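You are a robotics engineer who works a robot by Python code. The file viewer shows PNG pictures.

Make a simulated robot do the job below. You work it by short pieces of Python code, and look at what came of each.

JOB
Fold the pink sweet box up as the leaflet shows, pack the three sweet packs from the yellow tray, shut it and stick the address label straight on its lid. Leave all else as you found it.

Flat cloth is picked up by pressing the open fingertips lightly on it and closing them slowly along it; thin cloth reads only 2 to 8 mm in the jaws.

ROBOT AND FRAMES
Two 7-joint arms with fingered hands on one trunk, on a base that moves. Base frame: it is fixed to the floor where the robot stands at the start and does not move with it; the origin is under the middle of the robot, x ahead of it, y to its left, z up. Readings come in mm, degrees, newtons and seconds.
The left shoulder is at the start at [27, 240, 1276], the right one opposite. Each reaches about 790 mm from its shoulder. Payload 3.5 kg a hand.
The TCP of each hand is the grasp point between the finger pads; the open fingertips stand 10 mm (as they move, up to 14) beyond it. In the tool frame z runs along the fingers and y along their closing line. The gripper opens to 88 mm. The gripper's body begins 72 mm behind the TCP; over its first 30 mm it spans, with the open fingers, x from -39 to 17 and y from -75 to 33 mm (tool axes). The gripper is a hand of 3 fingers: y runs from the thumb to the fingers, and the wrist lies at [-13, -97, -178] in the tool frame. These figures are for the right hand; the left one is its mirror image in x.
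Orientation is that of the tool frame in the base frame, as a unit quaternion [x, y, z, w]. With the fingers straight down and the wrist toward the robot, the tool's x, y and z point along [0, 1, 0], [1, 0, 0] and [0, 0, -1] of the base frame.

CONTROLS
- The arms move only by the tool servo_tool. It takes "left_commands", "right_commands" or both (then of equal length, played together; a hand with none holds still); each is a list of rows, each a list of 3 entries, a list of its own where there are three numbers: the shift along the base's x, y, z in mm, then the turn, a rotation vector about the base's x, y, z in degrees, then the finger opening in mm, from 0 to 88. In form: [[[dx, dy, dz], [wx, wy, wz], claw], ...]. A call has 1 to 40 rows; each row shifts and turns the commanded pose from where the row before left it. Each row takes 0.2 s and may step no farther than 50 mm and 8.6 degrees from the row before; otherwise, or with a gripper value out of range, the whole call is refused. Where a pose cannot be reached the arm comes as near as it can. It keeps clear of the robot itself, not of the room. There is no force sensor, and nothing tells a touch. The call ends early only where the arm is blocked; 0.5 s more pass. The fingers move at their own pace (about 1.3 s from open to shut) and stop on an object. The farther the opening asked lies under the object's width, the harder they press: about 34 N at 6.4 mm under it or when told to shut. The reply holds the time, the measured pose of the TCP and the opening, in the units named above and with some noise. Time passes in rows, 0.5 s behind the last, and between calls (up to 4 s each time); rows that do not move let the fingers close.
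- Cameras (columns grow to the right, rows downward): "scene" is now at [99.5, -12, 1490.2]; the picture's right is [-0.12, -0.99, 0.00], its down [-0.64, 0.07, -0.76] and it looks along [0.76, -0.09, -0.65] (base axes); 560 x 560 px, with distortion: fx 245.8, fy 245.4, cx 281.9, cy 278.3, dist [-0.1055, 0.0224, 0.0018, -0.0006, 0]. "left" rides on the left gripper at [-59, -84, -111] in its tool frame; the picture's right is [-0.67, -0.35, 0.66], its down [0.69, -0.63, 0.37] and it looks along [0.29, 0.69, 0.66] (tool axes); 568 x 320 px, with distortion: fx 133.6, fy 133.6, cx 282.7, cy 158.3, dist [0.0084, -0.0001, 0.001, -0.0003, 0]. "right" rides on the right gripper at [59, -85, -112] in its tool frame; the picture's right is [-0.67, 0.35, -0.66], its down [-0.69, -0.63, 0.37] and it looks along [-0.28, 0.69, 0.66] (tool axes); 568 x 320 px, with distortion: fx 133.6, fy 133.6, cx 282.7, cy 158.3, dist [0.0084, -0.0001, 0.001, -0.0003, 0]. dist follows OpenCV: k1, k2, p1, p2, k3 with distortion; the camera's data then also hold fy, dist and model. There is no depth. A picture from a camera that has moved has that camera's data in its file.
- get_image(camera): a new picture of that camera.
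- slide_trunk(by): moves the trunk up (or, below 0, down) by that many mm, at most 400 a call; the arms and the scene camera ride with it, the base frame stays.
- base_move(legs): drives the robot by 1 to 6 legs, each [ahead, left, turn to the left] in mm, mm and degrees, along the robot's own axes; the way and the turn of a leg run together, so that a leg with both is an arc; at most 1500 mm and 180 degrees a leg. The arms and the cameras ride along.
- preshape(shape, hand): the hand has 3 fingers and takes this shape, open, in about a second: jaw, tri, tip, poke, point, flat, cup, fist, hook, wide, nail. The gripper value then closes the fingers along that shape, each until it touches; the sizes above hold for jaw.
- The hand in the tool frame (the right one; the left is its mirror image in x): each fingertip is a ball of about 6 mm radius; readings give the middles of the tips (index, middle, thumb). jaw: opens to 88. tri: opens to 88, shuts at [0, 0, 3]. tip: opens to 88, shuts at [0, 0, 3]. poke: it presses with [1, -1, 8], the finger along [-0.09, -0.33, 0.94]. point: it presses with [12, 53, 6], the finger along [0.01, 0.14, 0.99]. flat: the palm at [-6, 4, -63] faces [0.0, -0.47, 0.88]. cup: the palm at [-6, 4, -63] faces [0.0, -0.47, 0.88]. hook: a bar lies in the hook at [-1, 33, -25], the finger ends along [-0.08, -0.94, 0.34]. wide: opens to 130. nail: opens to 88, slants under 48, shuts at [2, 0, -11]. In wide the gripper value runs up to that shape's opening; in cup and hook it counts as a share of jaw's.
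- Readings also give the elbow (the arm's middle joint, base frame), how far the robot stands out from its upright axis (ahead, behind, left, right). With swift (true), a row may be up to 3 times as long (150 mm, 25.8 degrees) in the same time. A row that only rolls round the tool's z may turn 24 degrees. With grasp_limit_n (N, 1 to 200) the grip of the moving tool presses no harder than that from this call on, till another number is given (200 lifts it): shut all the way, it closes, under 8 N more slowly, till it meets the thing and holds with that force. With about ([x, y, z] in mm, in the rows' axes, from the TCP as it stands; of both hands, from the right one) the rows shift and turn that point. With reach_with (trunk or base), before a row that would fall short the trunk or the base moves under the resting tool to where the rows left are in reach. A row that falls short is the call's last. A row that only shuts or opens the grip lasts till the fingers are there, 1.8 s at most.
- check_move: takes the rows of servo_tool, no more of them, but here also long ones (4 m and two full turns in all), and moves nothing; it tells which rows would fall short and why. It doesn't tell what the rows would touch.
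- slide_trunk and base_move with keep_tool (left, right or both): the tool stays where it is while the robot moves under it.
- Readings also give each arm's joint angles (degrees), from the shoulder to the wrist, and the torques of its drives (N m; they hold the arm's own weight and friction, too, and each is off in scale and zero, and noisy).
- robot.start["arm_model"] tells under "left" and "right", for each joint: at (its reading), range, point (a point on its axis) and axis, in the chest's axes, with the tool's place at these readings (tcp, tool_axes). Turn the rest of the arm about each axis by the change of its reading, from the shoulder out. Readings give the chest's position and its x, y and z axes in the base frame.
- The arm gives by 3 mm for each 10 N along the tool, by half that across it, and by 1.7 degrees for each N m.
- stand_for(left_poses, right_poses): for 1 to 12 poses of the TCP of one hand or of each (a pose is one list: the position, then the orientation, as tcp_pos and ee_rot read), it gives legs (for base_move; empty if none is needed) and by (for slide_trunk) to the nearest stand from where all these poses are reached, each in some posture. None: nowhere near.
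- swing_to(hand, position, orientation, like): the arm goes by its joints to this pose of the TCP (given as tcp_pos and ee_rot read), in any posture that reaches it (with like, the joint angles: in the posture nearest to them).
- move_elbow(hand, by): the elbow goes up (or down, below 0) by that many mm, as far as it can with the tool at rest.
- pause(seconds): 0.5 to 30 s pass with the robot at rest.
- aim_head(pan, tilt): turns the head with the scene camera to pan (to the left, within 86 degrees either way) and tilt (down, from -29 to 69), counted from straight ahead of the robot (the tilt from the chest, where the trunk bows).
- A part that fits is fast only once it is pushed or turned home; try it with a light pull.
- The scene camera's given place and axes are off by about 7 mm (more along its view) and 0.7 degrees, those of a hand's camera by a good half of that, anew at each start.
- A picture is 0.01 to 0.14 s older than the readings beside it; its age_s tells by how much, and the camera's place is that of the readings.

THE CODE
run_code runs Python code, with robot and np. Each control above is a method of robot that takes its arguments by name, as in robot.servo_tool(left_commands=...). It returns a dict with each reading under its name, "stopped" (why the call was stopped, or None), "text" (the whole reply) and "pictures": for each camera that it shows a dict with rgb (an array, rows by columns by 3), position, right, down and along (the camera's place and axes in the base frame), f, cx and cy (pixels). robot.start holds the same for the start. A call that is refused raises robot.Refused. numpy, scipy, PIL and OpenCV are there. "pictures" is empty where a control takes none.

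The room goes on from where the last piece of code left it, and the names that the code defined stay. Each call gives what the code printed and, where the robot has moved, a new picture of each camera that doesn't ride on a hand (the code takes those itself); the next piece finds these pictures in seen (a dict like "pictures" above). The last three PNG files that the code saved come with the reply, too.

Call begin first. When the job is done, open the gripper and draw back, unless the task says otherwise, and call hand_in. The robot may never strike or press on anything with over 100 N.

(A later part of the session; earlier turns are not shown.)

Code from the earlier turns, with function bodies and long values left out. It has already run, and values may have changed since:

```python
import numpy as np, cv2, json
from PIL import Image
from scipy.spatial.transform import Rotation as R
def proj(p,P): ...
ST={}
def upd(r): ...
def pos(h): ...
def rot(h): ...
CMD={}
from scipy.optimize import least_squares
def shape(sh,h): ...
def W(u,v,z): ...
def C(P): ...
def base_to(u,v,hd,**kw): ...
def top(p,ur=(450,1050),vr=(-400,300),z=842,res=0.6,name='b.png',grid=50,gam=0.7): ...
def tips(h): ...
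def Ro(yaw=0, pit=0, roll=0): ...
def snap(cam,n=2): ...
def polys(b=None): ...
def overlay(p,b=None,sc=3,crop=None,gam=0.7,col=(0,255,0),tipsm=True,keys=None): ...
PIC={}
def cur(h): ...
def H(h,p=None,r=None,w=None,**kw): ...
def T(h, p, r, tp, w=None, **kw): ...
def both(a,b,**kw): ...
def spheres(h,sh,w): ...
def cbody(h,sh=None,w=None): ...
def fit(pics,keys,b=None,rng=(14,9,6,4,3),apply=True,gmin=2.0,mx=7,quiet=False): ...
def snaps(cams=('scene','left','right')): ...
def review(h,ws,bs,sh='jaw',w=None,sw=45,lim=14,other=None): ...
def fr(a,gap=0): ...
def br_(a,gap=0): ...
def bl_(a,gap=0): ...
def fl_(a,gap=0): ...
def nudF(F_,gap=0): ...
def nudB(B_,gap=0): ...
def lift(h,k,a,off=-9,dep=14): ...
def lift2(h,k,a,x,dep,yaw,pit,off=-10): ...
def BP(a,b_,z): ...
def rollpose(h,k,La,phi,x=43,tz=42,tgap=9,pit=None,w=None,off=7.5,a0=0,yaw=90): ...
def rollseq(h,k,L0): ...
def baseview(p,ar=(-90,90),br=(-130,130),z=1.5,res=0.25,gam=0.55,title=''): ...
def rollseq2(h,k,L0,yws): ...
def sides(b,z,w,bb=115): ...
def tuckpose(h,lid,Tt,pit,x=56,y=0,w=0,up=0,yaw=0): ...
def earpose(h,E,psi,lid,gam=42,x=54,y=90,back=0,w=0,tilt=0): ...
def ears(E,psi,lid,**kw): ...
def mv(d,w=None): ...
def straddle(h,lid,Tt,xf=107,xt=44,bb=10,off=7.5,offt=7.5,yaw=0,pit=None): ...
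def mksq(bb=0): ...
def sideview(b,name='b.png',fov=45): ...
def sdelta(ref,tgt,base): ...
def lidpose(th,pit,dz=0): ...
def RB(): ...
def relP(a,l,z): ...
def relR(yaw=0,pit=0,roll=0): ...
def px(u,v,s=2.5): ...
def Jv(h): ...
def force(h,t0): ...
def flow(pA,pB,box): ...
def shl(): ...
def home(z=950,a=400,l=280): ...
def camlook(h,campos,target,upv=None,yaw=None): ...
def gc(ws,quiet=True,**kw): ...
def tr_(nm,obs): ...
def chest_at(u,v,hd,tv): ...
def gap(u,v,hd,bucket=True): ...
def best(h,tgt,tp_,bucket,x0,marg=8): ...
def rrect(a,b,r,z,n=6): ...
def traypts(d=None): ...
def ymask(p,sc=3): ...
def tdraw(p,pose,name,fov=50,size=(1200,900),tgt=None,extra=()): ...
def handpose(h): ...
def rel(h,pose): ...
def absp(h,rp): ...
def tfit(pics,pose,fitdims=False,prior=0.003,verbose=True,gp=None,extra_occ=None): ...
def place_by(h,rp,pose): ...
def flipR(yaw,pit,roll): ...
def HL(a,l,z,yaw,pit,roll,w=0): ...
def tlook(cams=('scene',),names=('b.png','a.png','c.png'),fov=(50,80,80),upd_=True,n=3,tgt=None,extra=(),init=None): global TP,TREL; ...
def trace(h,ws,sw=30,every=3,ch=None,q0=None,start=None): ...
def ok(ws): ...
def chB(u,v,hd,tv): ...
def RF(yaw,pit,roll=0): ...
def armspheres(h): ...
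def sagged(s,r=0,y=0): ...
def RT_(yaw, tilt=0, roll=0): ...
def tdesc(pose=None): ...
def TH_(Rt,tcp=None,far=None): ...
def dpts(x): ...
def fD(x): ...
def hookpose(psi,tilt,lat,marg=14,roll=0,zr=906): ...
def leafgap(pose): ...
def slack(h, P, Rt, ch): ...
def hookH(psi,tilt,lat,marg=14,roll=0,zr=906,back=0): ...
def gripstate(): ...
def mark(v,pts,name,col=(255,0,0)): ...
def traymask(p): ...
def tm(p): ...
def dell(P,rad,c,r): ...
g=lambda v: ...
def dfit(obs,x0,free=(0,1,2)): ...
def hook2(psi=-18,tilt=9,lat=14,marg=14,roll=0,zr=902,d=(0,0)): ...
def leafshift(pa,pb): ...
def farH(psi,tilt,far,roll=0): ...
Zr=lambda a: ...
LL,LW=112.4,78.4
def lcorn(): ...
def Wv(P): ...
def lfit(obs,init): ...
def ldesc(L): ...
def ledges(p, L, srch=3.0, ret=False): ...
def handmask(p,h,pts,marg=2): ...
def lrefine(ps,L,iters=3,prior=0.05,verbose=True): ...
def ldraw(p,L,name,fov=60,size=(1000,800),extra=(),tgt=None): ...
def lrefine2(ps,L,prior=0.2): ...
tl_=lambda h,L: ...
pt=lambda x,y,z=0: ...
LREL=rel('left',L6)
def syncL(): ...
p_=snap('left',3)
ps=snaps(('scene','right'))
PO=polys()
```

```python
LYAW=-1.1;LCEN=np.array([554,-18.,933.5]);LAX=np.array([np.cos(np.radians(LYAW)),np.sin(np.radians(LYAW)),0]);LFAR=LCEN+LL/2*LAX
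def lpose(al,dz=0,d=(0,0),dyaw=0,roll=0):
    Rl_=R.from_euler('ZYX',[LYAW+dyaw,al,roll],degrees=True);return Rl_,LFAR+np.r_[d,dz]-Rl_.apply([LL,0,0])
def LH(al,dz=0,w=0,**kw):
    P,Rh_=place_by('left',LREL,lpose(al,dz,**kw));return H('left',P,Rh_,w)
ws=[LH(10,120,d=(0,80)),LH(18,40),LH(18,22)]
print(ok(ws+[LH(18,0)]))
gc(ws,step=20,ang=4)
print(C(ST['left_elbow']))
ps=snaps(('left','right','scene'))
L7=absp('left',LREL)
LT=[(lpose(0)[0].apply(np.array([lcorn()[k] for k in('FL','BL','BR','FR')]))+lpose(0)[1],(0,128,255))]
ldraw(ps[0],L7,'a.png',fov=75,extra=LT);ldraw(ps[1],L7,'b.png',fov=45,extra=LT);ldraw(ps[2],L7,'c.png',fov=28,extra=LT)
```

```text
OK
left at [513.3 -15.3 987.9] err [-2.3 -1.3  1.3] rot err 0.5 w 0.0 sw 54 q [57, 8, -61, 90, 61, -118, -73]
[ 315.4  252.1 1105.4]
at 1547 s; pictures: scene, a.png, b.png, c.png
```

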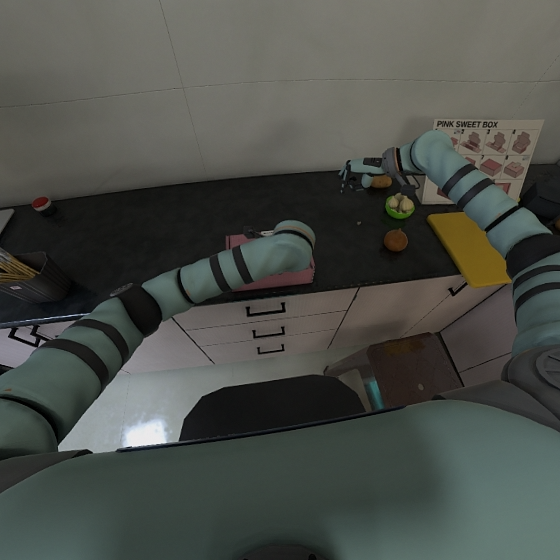

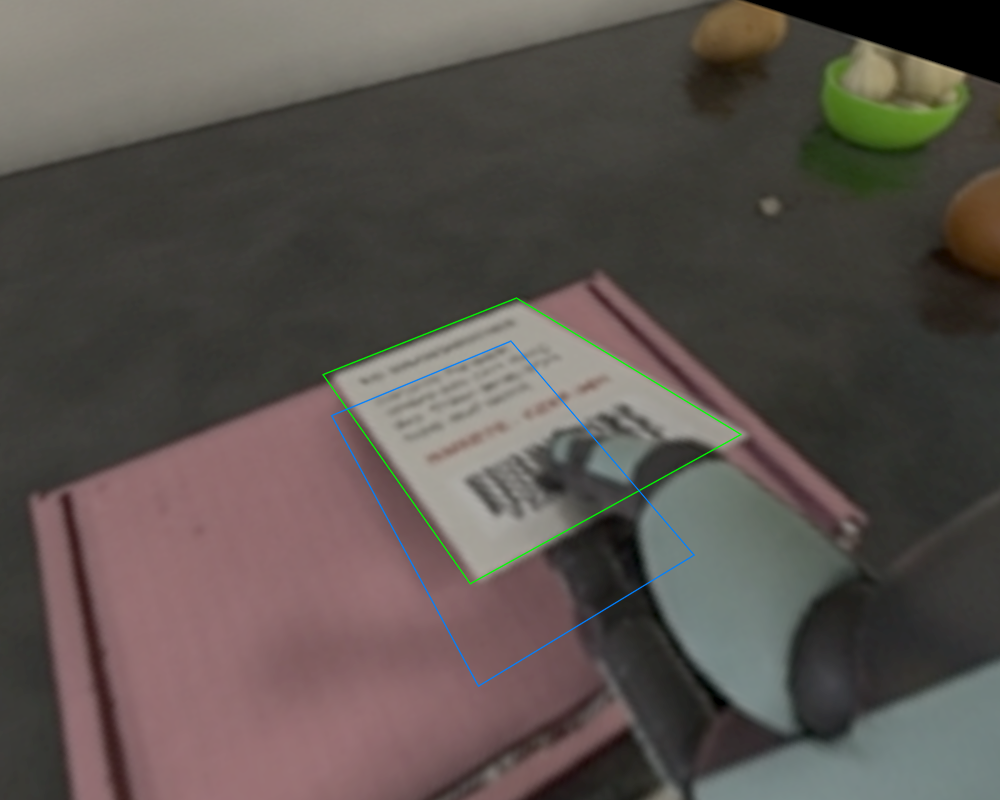

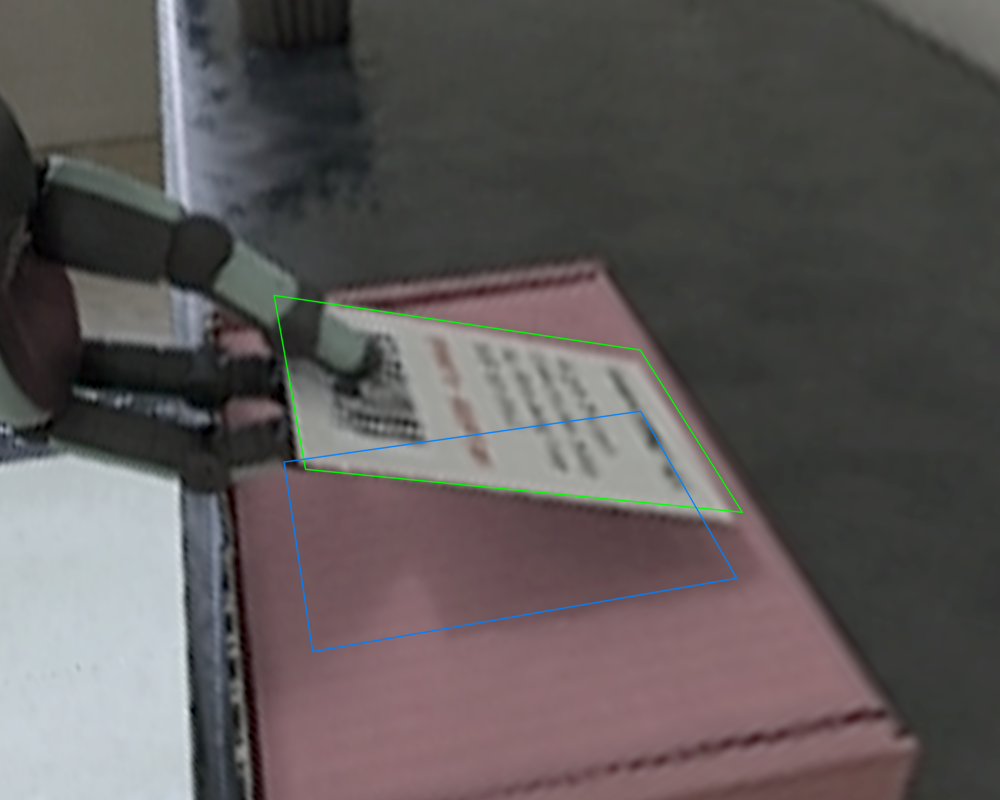

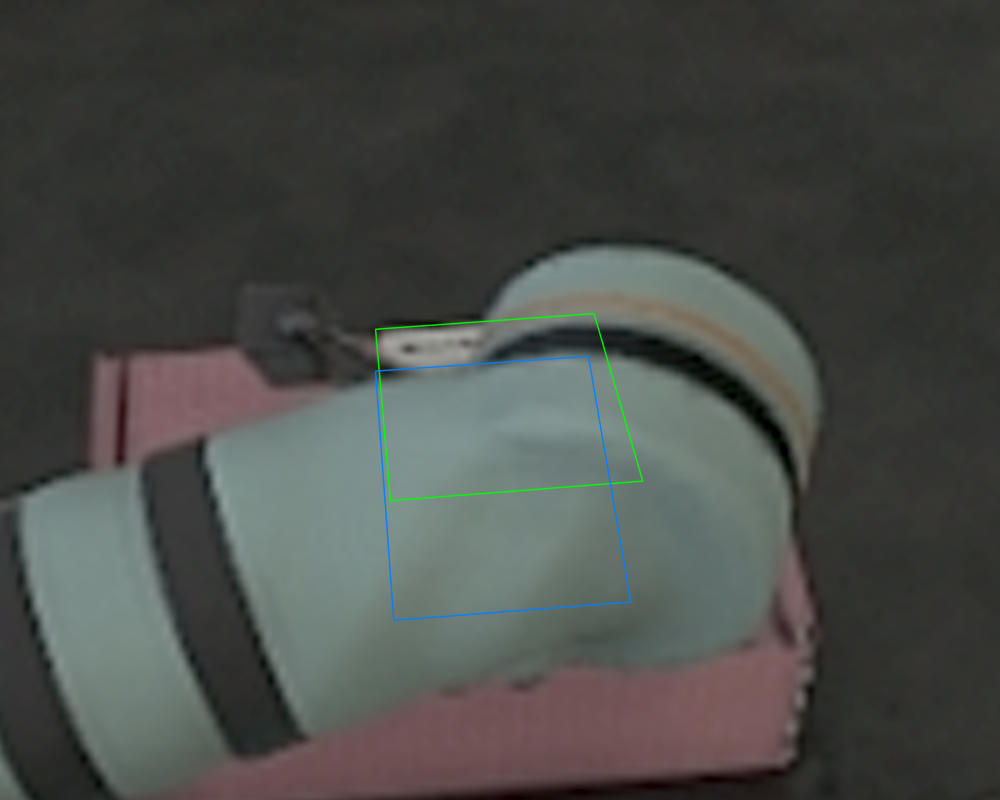

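```python
def lrefine3(ps,L,prior=0.1,size=False,srs=(3,2.5,2)):
    global LL,LW
    for sr in srs:
        E=[]
        for p in ps:
            e=ledges(p,L,sr)
            if not e: continue
            X=[L[0].apply(x[1])+L[1] for x in e];m=handmask(p,'left',X)|handmask(p,'right',X)
            E+=[(p,)+x for x,mm in zip(e,m) if not mm]
        c=np.array([LL/2,0,0]);R0,t0_=L
        def mk(x):
            Rr=R.from_rotvec(x[:3]/50)*R0;return Rr,t0_+R0.apply(c)-Rr.apply(c)+x[3:6]
        def f(x):
            Rr,tt=mk(x);r=[];sc=np.array([1+x[6]/LL,1+x[7]/LW,1]) if size else 1
            for p in ps:
                e=[q for q in E if q[0] is p]
                if e:
                    uv=proj(p,Wv(Rr.apply(np.array([q[2] for q in e])*sc)+tt));r+=list(((uv-np.array([q[3] for q in e]))*np.array([q[4] for q in e])).sum(1))
            return np.r_[r,prior*x]
        s=least_squares(f,np.zeros(8),loss='soft_l1',f_scale=0.4);L=mk(s.x)
        if size: LL+=s.x[6];LW+=s.x[7]
    print('n',[sum(q[0] is p for q in E) for p in ps],'med res px %.2f'%np.median(np.abs(s.fun[:-8])),'size %.1f %.1f'%(LL,LW))
    return L
L7=lrefine3(ps[:2],absp('left',LREL),size=True);ldesc(L7);print(tl_('left',L7))
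for p in ps[:2]:
    p['occ']=list(p['occ'])+[(np.array([L7[0].apply([x,y,0])+L7[1] for x in np.linspace(0,LL,12) for y in np.linspace(-LW/2,LW/2,9)]),np.full(108,6.),'lab')[:2]]
fit(ps[:2],['u','v','yaw','z'],rng=(4,3),apply=False);fit(ps[:1],['u','v','yaw'],rng=(4,3),apply=False);fit(ps[1:2],['u','v','yaw'],rng=(4,3),apply=False)
ldraw(ps[0],L7,'a.png',fov=75,extra=LT+[(polys()['lid'],(255,255,0))]);ldraw(ps[1],L7,'b.png',fov=45,extra=LT+[(polys()['lid'],(255,255,0))])
P,rad,nm=cbody('left',w=2)
m=(P[:,0]+rad>476);print('finger low over box',(P[m,2]-rad[m]).min())
for p_,r_,n_ in zip(P,rad,nm):
    if n_.startswith(('idx','mid')): print(n_,p_.round(),round(p_[2]-r_))
```

```text
n [63, 62] med res px 0.13 size 113.3 76.8
label yaw,tilt(far down +),roll [-1.3 19.1 -0.4] {'FL': [500.6, 19.1, 992.7], 'FR': [499.1, -57.7, 993.2], 'BL': [607.6, 16.8, 955.7], 'BR': [606.1, -60.1, 956.2]}
[[17.1, 9.9, -2.7], [14.8, -4.5, -2.8], [16.4, 3.5, 5.2]]
fit {'u': 554.0, 'v': 0.4, 'yaw': -0.8, 'z': 852.6} med res 0.59 n 459
fit {'u': 553.5, 'v': 2.7, 'yaw': -0.9} med res 0.67 n 217
fit {'u': 554.2, 'v': -0.5, 'yaw': -0.9} med res 0.36 n 243
finger low over box 959.1955715663519
idx [446.   4. 990.] 983
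idx [455.   3. 985.] 977
idx [464.   1. 981.] 973
idx [474.  -1. 978.] 970
idx [484.  -3. 977.] 969
idx [494.  -5. 977.] 969
idxtip [504.  -7. 978.] 972
idxtip [514. -10. 981.] 975
mid [444. -15. 986.] 978
mid [453. -15. 977.] 970
mid [462. -16. 971.] 964
mid [472. -17. 968.] 960
mid [482. -18. 967.] 959
mid [492. -20. 968.] 961
midtip [502. -21. 973.] 967
midtip [512. -23. 979.] 973
at 1547 s; pictures: a.png, b.png
```

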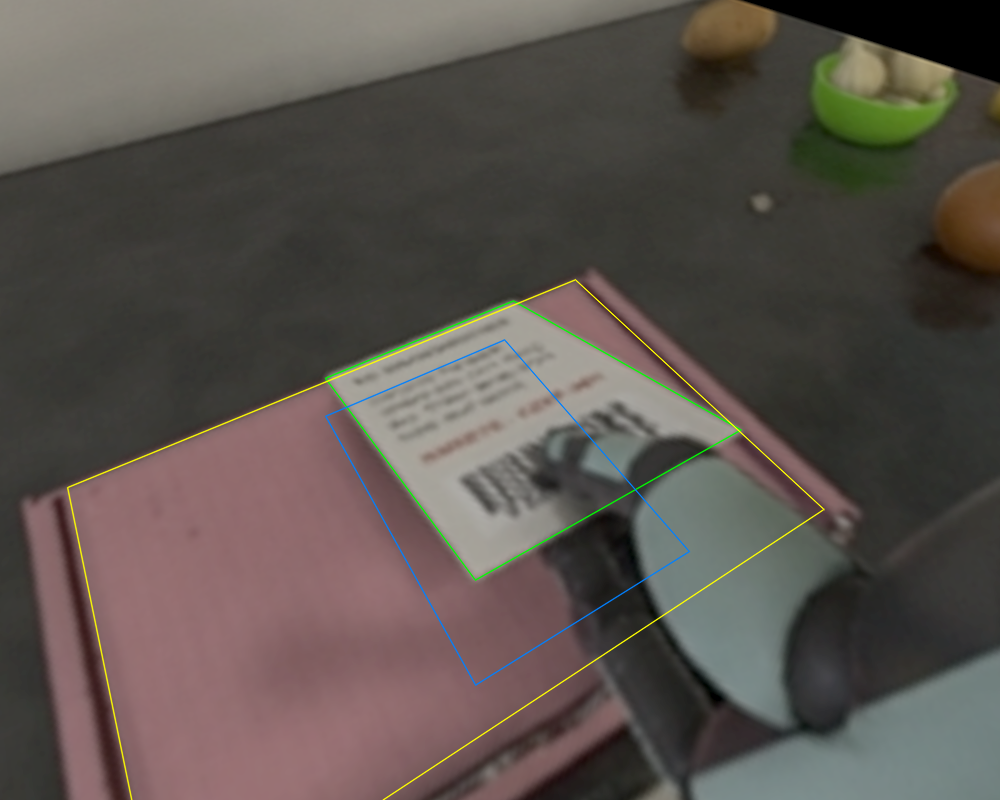

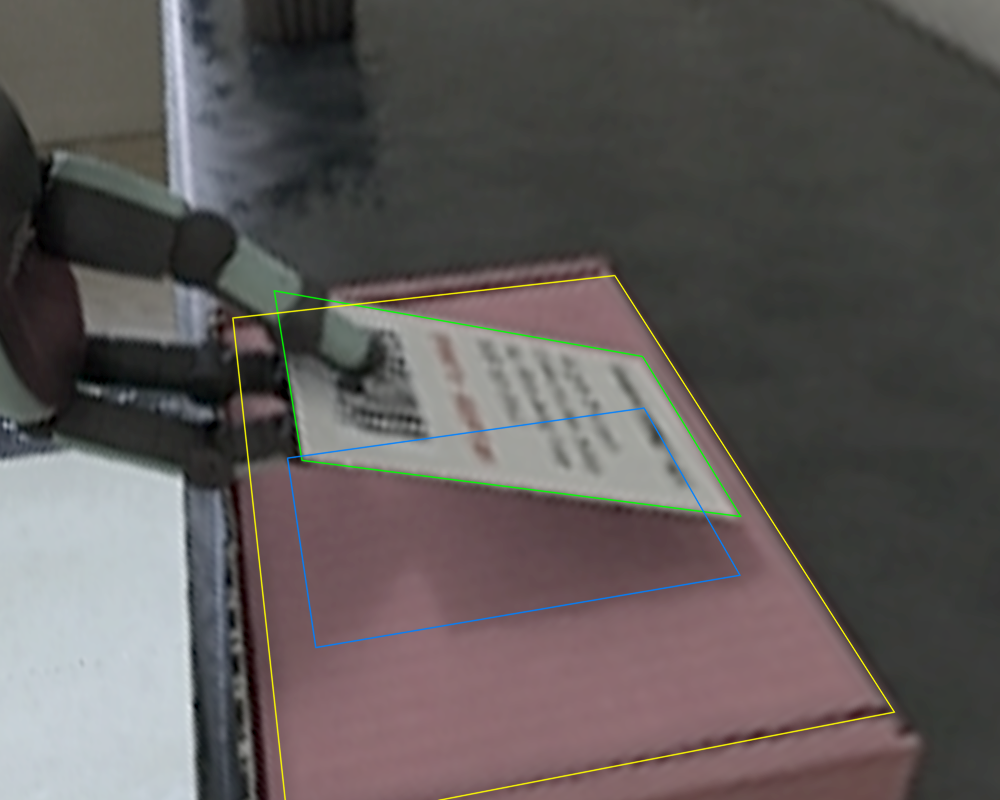

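```python
LREL=rel('left',L7);LYAW=-0.95;LCEN=np.array([554,-19.3,933.5]);LAX=np.array([np.cos(np.radians(LYAW)),np.sin(np.radians(LYAW)),0]);LFAR=LCEN+LL/2*LAX
LT=[(lpose(0)[0].apply(np.array([lcorn()[k] for k in('FL','BL','BR','FR')]))+lpose(0)[1],(0,128,255))]
gc([LH(19,10)],step=4)
RP=Ro(75,18);TPK=[2.4,-0.1,2.9];PIN=LFAR-5.5*LAX
PL,rl,nl=cbody('left',w=2);SP,SR,SN=spheres('right','poke',0)
for dz in (40,8):
    tcp=PIN+[0,0,dz]-C(RP.apply(TPK));PR=tcp+C(RP.apply(SP));D=np.linalg.norm(PR[:,None]-PL[None],axis=2)-SR[:,None]-rl[None]
    i,j=np.unravel_index(D.argmin(),D.shape);print(dz,round(D.min()),SN[i],nl[j])
gc([T('right',PIN+[0,-60,90],RP,TPK),T('right',PIN+[0,0,45],RP,TPK)],step=20)
ps=snaps(('left','right','scene'))
L8=lrefine3(ps[:2],absp('left',LREL));ldesc(L8);print(tl_('left',L8),tl_('right',L8))
ldraw(ps[0],L8,'a.png',fov=75,extra=LT);ldraw(ps[1],L8,'b.png',fov=80,extra=LT)
```

```text
left at [515.2 -12.1 976.6] err [-1.7  2.3  1.2] rot err 0.3 w 0.0 sw 55 q [56, 7, -62, 88, 60, -116, -74]
40 68 thumb thumbtip
8 66 thumb thumbtip
right at [605.7 -23.7 979.3] err [-1.6 -2.2 -2. ] rot err 0.4 w 0.0 sw 62 q [56, 31, -45, 60, 121, -63, -45]
n [63, 63] med res px 0.22 size 113.3 76.8
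label yaw,tilt(far down +),roll [-0.9 19.2  0.5] {'FL': [504.4, 23.1, 981.9], 'FR': [503.0, -53.7, 981.2], 'BL': [611.3, 21.5, 944.6], 'BR': [609.9, -55.3, 943.9]}
[[15.4, 9.5, -3.3], [13.2, -5.0, -3.3], [14.8, 3.1, 4.7]] [[96.0, -5.3, 28.2], [89.3, -24.1, 67.0], [78.4, -17.5, 60.1]]
at 1552 s; pictures: scene, a.png, b.png
```

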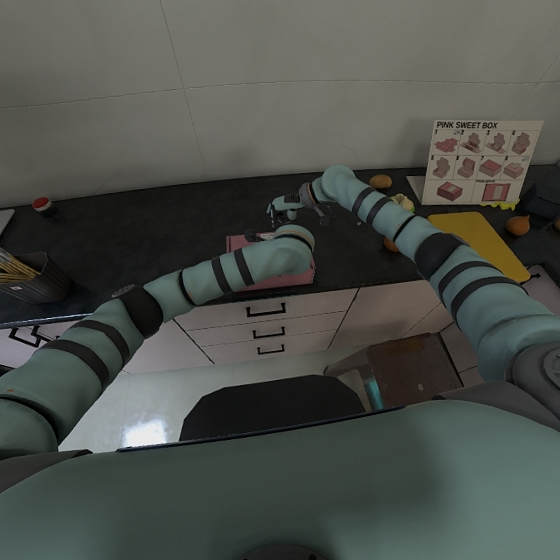

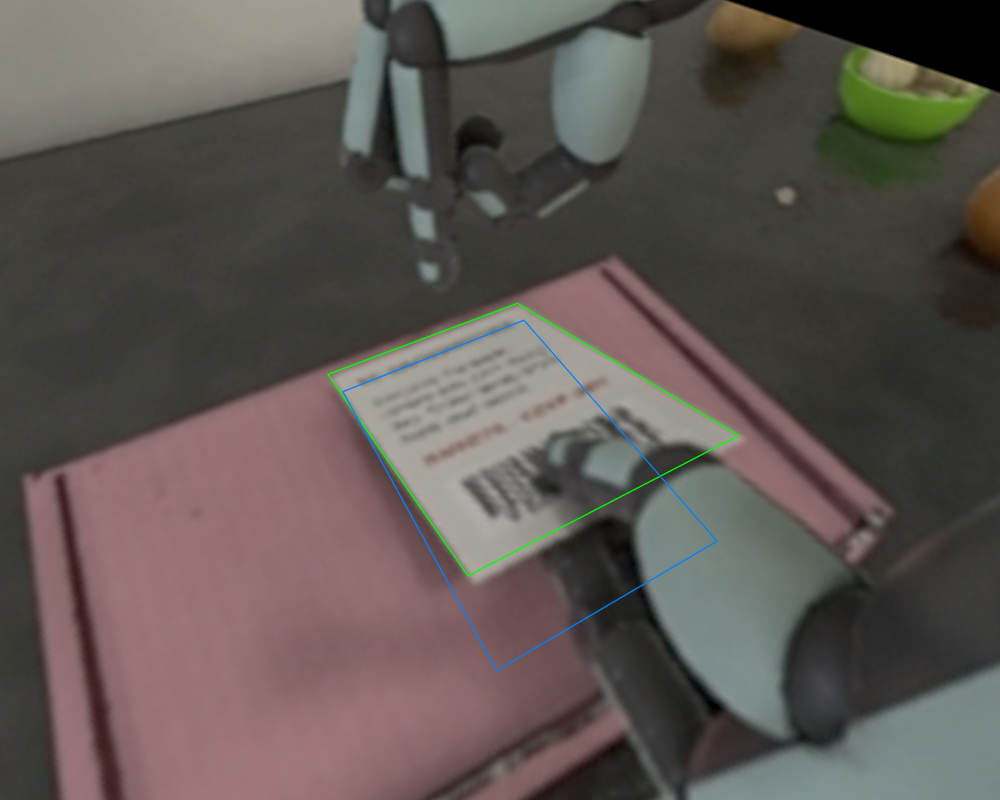

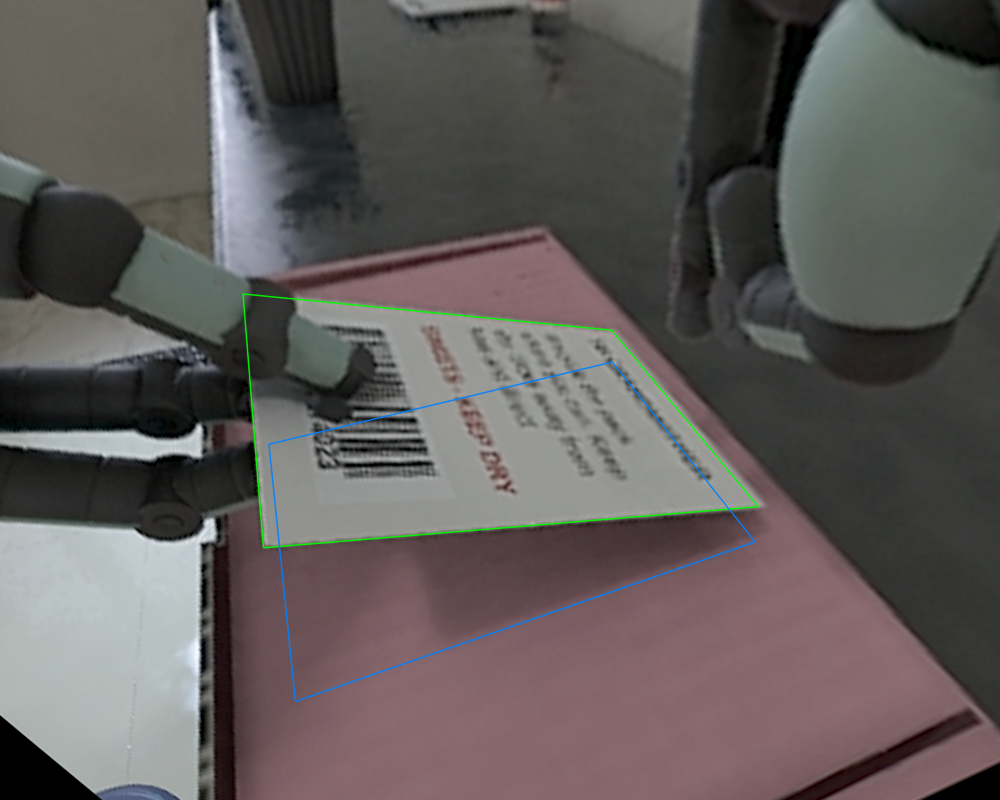

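```python
L9=L8
gc([H('left',cur('left')+[0,-3,-3])],step=2,verbose=False)
for i in range(5):
    ps=[snap(c,2) for c in('left','right')]
    Lp=absp('left',rel('left',L8) if False else LREL)
    L9=lrefine3(ps,(L9[0],L9[1]+[0,0,-3 if i==0 else -2.5]),srs=(2.5,2));far=L9[0].apply([LL,0,0])+L9[1]
    print(i,'tcp',C(pos('left')).round(1),'ypr',L9[0].as_euler('ZYX',degrees=True).round(1),'far',far.round(1))
    if far[2]<933.0 or i==4: break
    gc([H('left',cur('left')+[0,0,-2.5])],step=2,verbose=False)
ldraw(ps[0],L9,'a.png',fov=75,extra=LT);ldraw(ps[1],L9,'b.png',fov=80,extra=LT)
```

```text
n [63, 48] med res px 0.16 size 113.3 76.8
0 tcp [515.2 -17.  973.3] ypr [-0.8 19.  -0.4] far [609.9 -21.4 941.9]
n [63, 63] med res px 0.22 size 113.3 76.8
1 tcp [515.1 -16.8 971.4] ypr [-1.1 19.   0.1] far [609.6 -21.5 939.4]
n [64, 63] med res px 0.13 size 113.3 76.8
2 tcp [515.3 -14.8 968.4] ypr [-0.9 19.1 -0.2] far [610.2 -21.4 936.9]
n [63, 63] med res px 0.22 size 113.3 76.8
3 tcp [514.5 -17.  966.3] ypr [-1.  18.9  0. ] far [609.8 -20.9 934.3]
n [63, 63] med res px 0.25 size 113.3 76.8
4 tcp [515.3 -17.4 963.1] ypr [-0.8 19.5 -0.1] far [609.4 -21.7 931.5]
at 1555 s; pictures: scene, a.png, b.png
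```

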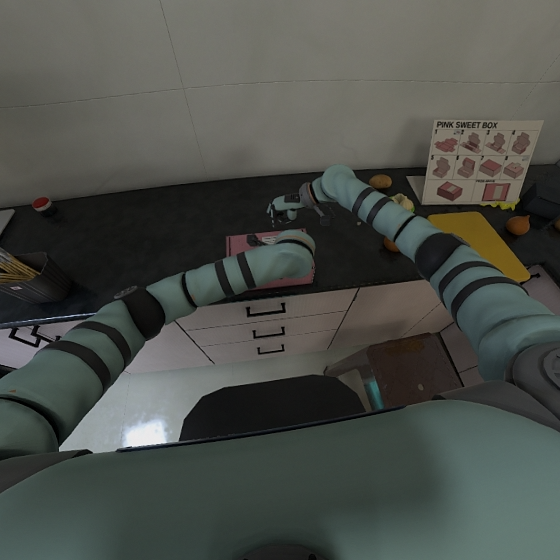

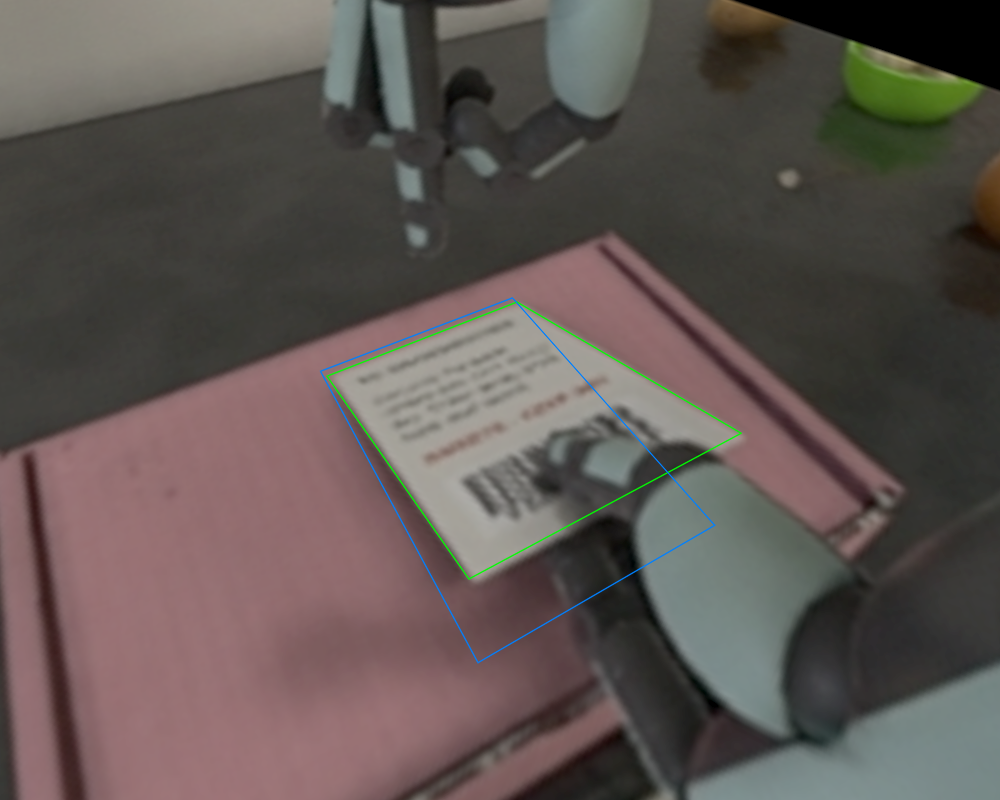

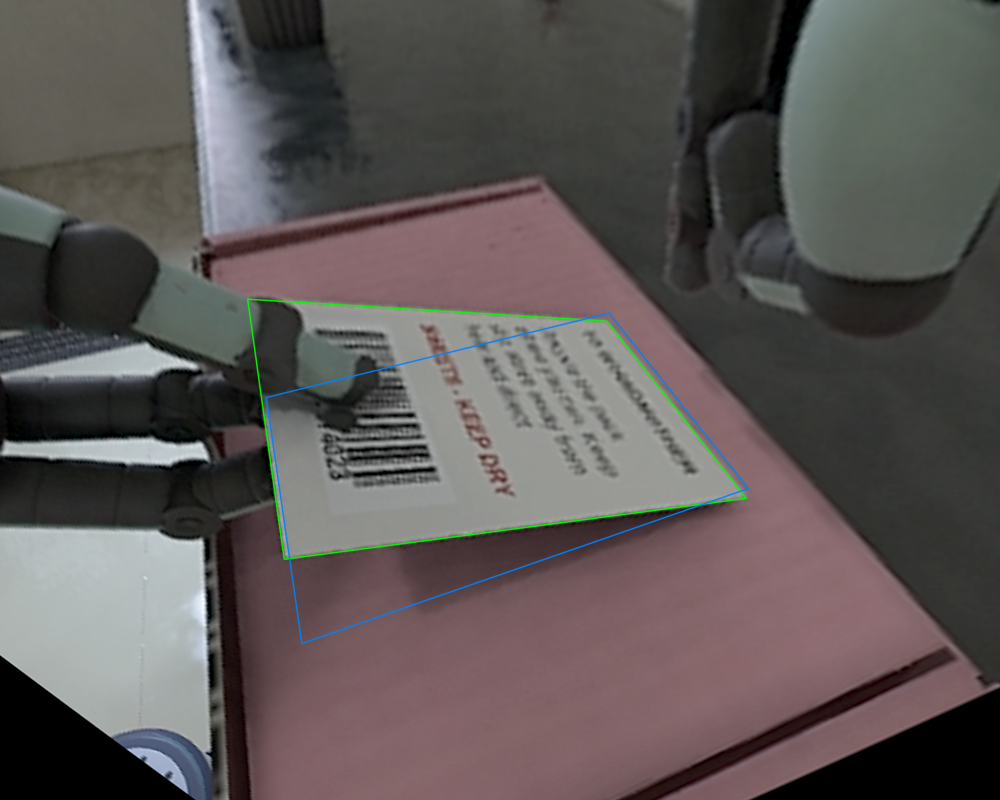

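```python
gc([H('left',cur('left')+[0,0,-1.5])],step=2,verbose=False)
ps=[snap(c,2) for c in('left','right')]
L9=lrefine3(ps,L9,srs=(2.5,2));far=L9[0].apply([LL,0,0])+L9[1];print(L9[0].as_euler('ZYX',degrees=True).round(1),far.round(1))
PINC=L9[0].apply([LL-7,0,5.5])+L9[1];print(PINC)
gc([T('right',PINC+[1,1,10],RP,TPK)],step=8);print(tips('right')[0])
e=PINC[:2]-tips('right')[0][:2]
gc([H('right',cur('right')+np.r_[e,-6])],step=3);print(tips('right')[0])
t0r=np.array(ST['right_joint torques'])
for i in range(7):
    gc([H('right',cur('right')+[0,0,-1.5])],step=2,verbose=False)
    err=C(pos('right'))-cur('right');f=force('right',t0r)
    print(i,tips('right')[0].round(1),'err',err.round(1),'F',f.round(1))
    if abs(f[2])>5.5 or tips('right')[0][2]<PINC[2]-4: break
ps=[snap(c,3) for c in('left','right')]
L10=lrefine3(ps,L9,srs=(2.5,2));ldesc(L10);print(tl_('right',L10)[0],tl_('left',L10))
ldraw(ps[0],L10,'a.png',fov=75,extra=LT);ldraw(ps[1],L10,'b.png',fov=90,extra=LT)
```

```text
n [63, 63] med res px 0.12 size 113.3 76.8
[-0.9 18.7 -0.2] [610.2 -21.2 931.7]
[605.3 -21.1 939.1]
right at [608.3 -21.6 950.5] err [-0.1 -0.1 -1.4] rot err 0.4 w 0.0 sw 59 q [54, 28, -44, 55, 120, -63, -50]
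[606.2 -20.2 947.7]
right at [605.9 -23.4 945.8] err [-1.6 -1.  -0.1] rot err 0.3 w 0.0 sw 59 q [54, 28, -44, 55, 120, -63, -51]
[603.8 -22.  943. ]
0 [605.3 -20.5 941.7] err [-0.2  0.5  0.1] F [ 0.8  1.2 -1. ]
1 [604.2 -20.9 941. ] err [-1.3  0.   0.9] F [ 0.5  1.3 -0.1]
2 [604.3 -20.1 939.8] err [-1.1  0.9  1.2] F [ 0.8  1.2 -1.1]
3 [604.8 -22.  937.4] err [-0.6 -1.1  0.3] F [ 0.   1.  -3.2]
4 [603.8 -19.7 937.8] err [-1.9 -0.2  2.5] F [-0.3  0.3 -4.5]
5 [604.2 -19.5 937.5] err [-1.5  0.   3.7] F [ 0.5  1.6 -6.9]
n [56, 53] med res px 0.14 size 113.3 76.8
label yaw,tilt(far down +),roll [-0.7 18.8 -0.1] {'FL': [503.6, 18.6, 967.8], 'FR': [502.6, -58.2, 968.0], 'BL': [610.8, 17.2, 931.4], 'BR': [609.9, -59.6, 931.5]}
[105.5, 1.6, 3.7] [[15.3, 9.3, -4.4], [13.0, -5.2, -4.6], [14.6, 2.8, 3.4]]
at 1562 s; pictures: scene, a.png, b.png
```

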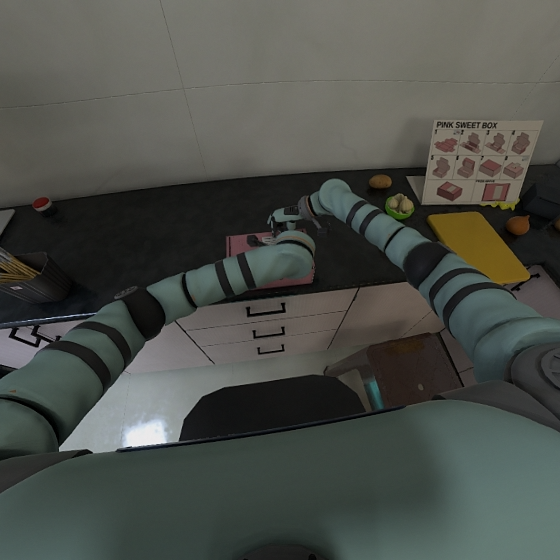

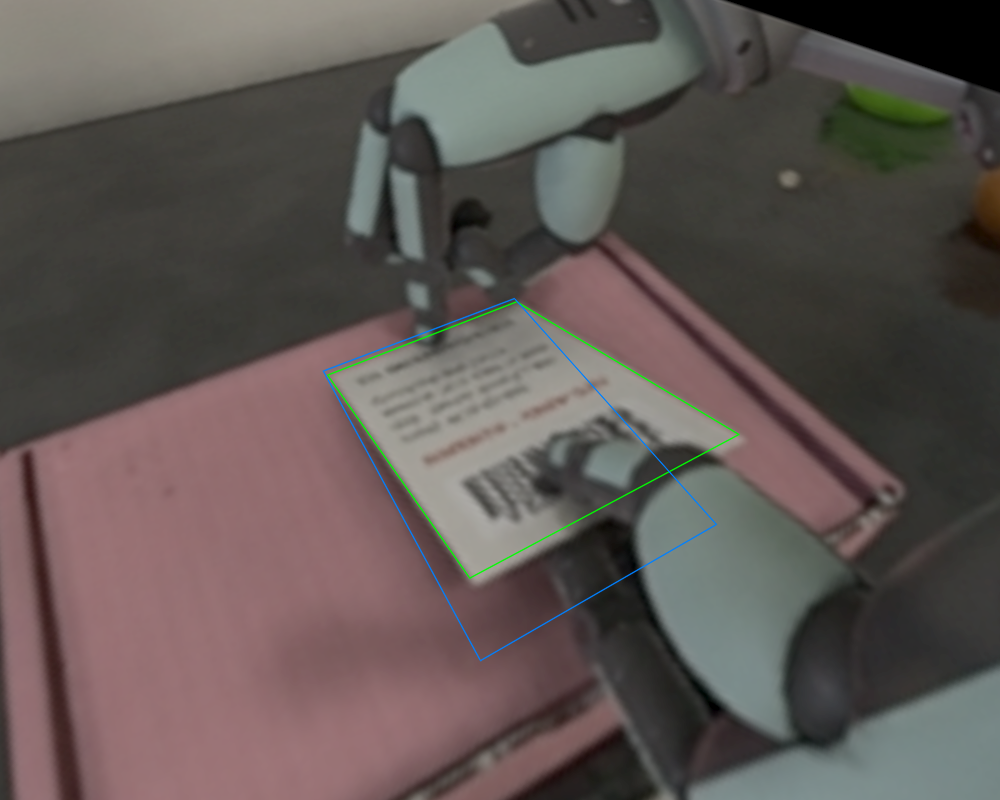

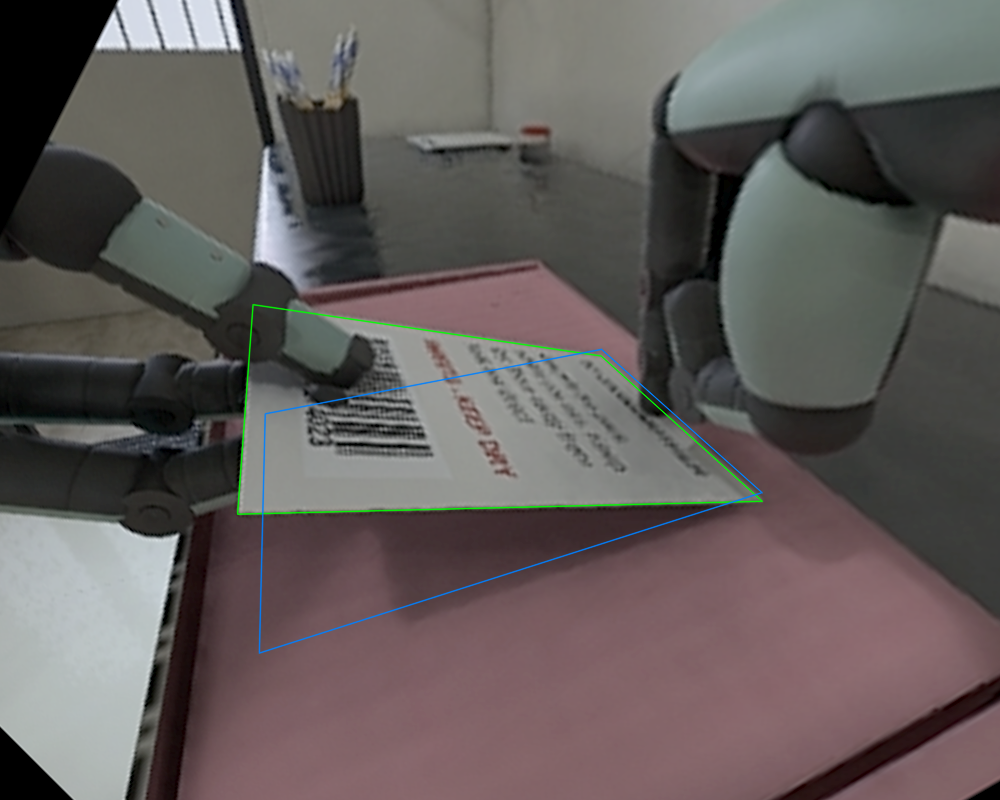

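```python
p=cur('left');pr=cur('right')
gc([H('left',p+[0,0,1.5],w=5)],step=2,verbose=False);gc([H('left',p+[0,0,3],w=10)],step=2)
print(tl_('left',L10))
ims=[]
def lookL(L,pri=0.1):
    ps=[snap(c,2) for c in('left','right')]
    L=lrefine3(ps,L,prior=pri,srs=(4,3,2));far=L[0].apply([LL,0,0])+L[1]
    print('ypr',L[0].as_euler('ZYX',degrees=True).round(1),'far',far.round(1),'near',L[1].round(1),'pin',tips('right')[0].round(1),'Ltips',tl_('left',L))
    return L,ps
L11,ps=lookL(L10);ims.append(ldraw(ps[1],L11,None,fov=90,size=(700,560),extra=LT))
for k in (7,14):
    gc([both(H('left',p+[0,0,3]-k*LAX),H('right',pr+[0,0,-0.05*k]))],step=2,verbose=False)
    L11,ps=lookL(L11);ims.append(ldraw(ps[1],L11,None,fov=90,size=(700,560),extra=LT))
ims.append(ldraw(ps[0],L11,None,fov=75,size=(700,560),extra=LT))
Image.fromarray(np.vstack([np.hstack(ims[:2]),np.hstack(ims[2:])])).save('a.png')
```

```text
left at [514.6 -15.7 965.6] err [-2.4  1.7  1.7] rot err 0.2 w 7.9 sw 55 q [56, 7, -64, 86, 58, -114, -75]
[[15.0, 10.8, -8.7], [13.8, -3.1, -9.5], [15.3, 2.7, 11.8]]
n [51, 56] med res px 0.21 size 113.3 76.8
ypr [-0.9 16.7  0.1] far [608.9 -20.8 932.1] near [500.4 -19.  964.6] pin [604.6 -19.1 936.7] Ltips [[16.4, 10.1, -5.4], [15.1, -3.9, -6.0], [17.4, 2.1, 15.2]]
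n [50, 52] med res px 0.23 size 113.3 76.8
ypr [-0.6 16.2 -0. ] far [608.7 -21.4 932.4] near [499.9 -20.2 964. ] pin [603.9 -20.8 936.8] Ltips [[10.6, 10.1, -6.3], [8.3, -4.0, -8.8], [11.3, 1.5, 14.2]]
n [49, 47] med res px 0.24 size 113.3 76.8
ypr [-1.  14.8  0.2] far [609.6 -22.4 930.5] near [500.1 -20.4 959.4] pin [603.  -21.6 936.5] Ltips [[1.2, 10.5, -4.8], [0.1, -3.0, -7.2], [3.6, 2.7, 15.6]]
at 1566 s; pictures: scene, a.png
```

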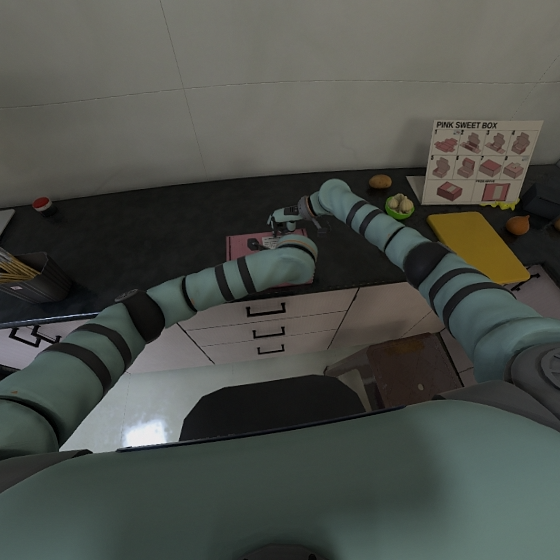

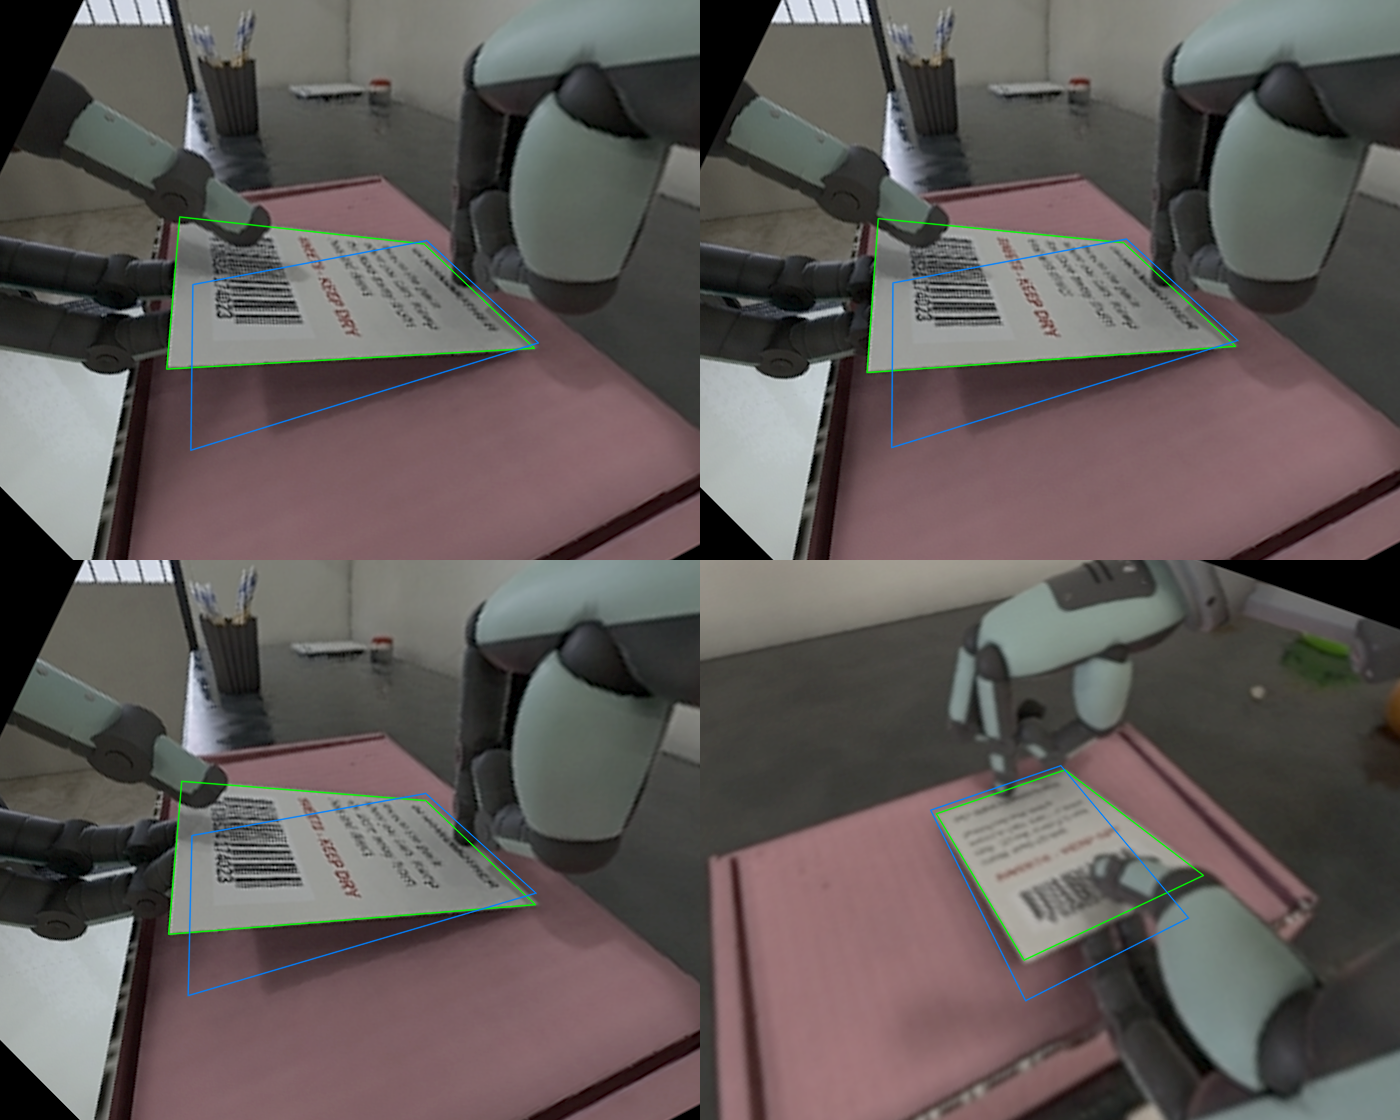

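```python
gc([both(H('left',p+[0,0,-3]-15*LAX),H('right',pr+[0,0,-1.2]))],step=2,verbose=False)
gc([H('left',p+[0,0,-5]-27*LAX),H('left',p+[0,0,5]-45*LAX)],step=1.5,verbose=False)
Lf=(R.from_euler('ZYX',[-0.9,0,0],degrees=True),np.array([496.3,-19.8,931.5]))
L12,ps=lookL(Lf)
ldraw(ps[0],L12,'a.png',fov=75,extra=LT);ldraw(ps[1],L12,'b.png',fov=90,extra=LT)
print(force('right',t0r))
```

```text
n [51, 60] med res px 0.13 size 113.3 76.8
ypr [-0.7 -2.5 -0.2] far [609.3 -21.7 931.5] near [496.2 -20.4 926.6] pin [607.  -19.4 935.4] Ltips [[-25.2, 10.2, 32.7], [-27.0, -2.8, 29.8], [-16.7, 2.6, 50.6]]
[ 1.6  2.9 -6.2]
at 1572 s; pictures: scene, a.png, b.png
```

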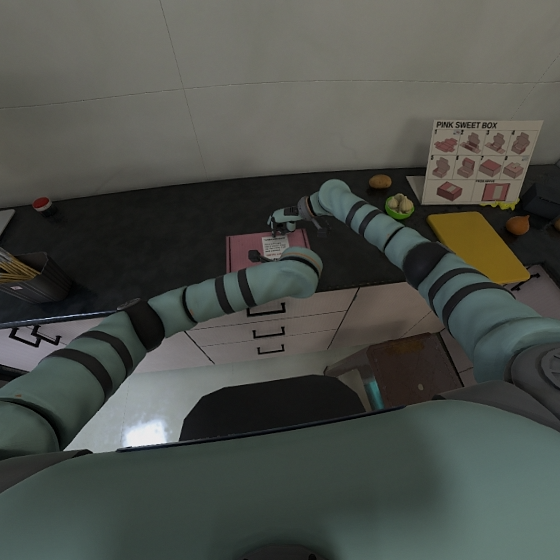

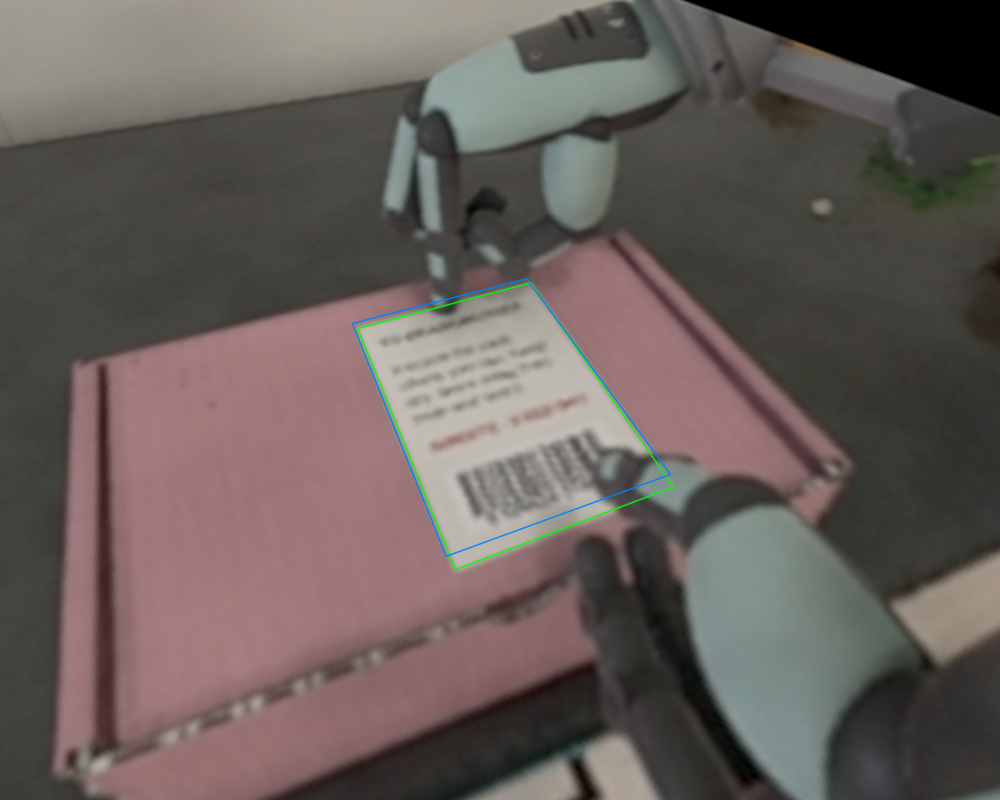

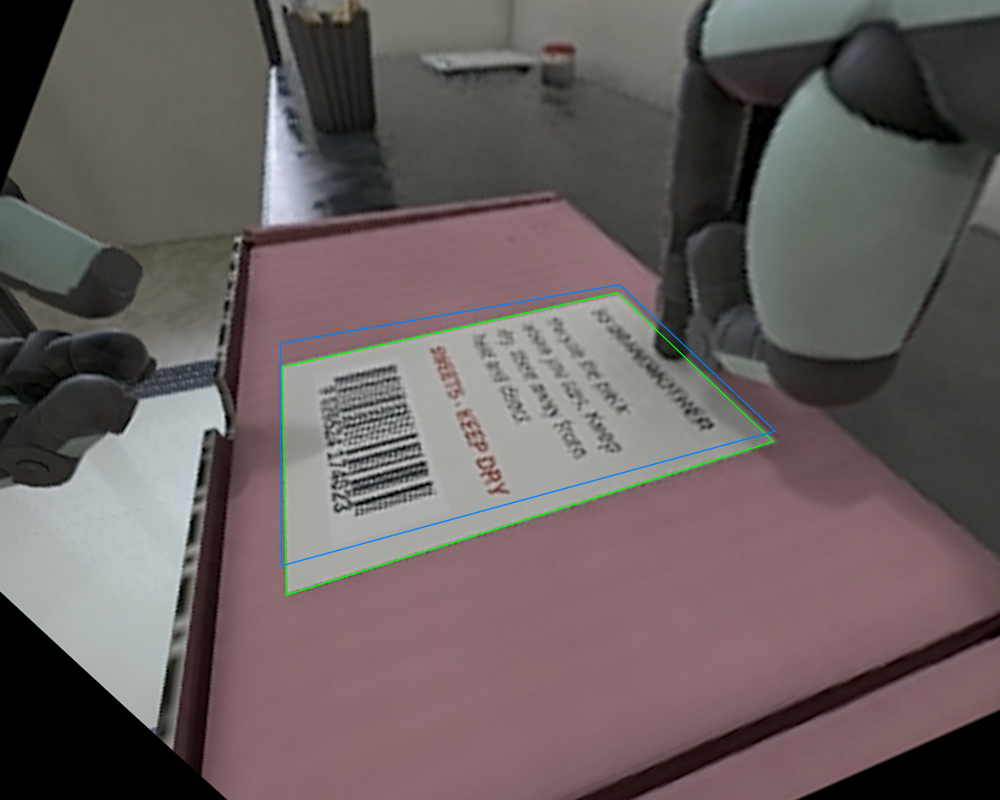

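```python
gc([H('right',cur('right')+[0,0,8]),H('right',cur('right')+[-10,0,30])],step=3)
L13,ps=lookL(L12)
ldraw(ps[0],L13,'a.png',fov=75,extra=LT);ldraw(ps[1],L13,'b.png',fov=90,extra=LT)
```

```text
right at [595.7 -21.1 964.1] err [-1.9  1.3 -1.6] rot err 0.1 w 0.0 sw 61 q [53, 31, -44, 62, 118, -62, -44]
n [60, 72] med res px 0.35 size 113.3 76.8
ypr [-1.  -3.1 -0.2] far [608.4 -22.7 930.9] near [495.3 -20.7 924.9] pin [594.7 -19.1 961.8] Ltips [[-23.8, 9.2, 34.6], [-25.5, -3.8, 31.6], [-15.1, 1.7, 52.4]]
at 1575 s; pictures: scene, a.png, b.png
```

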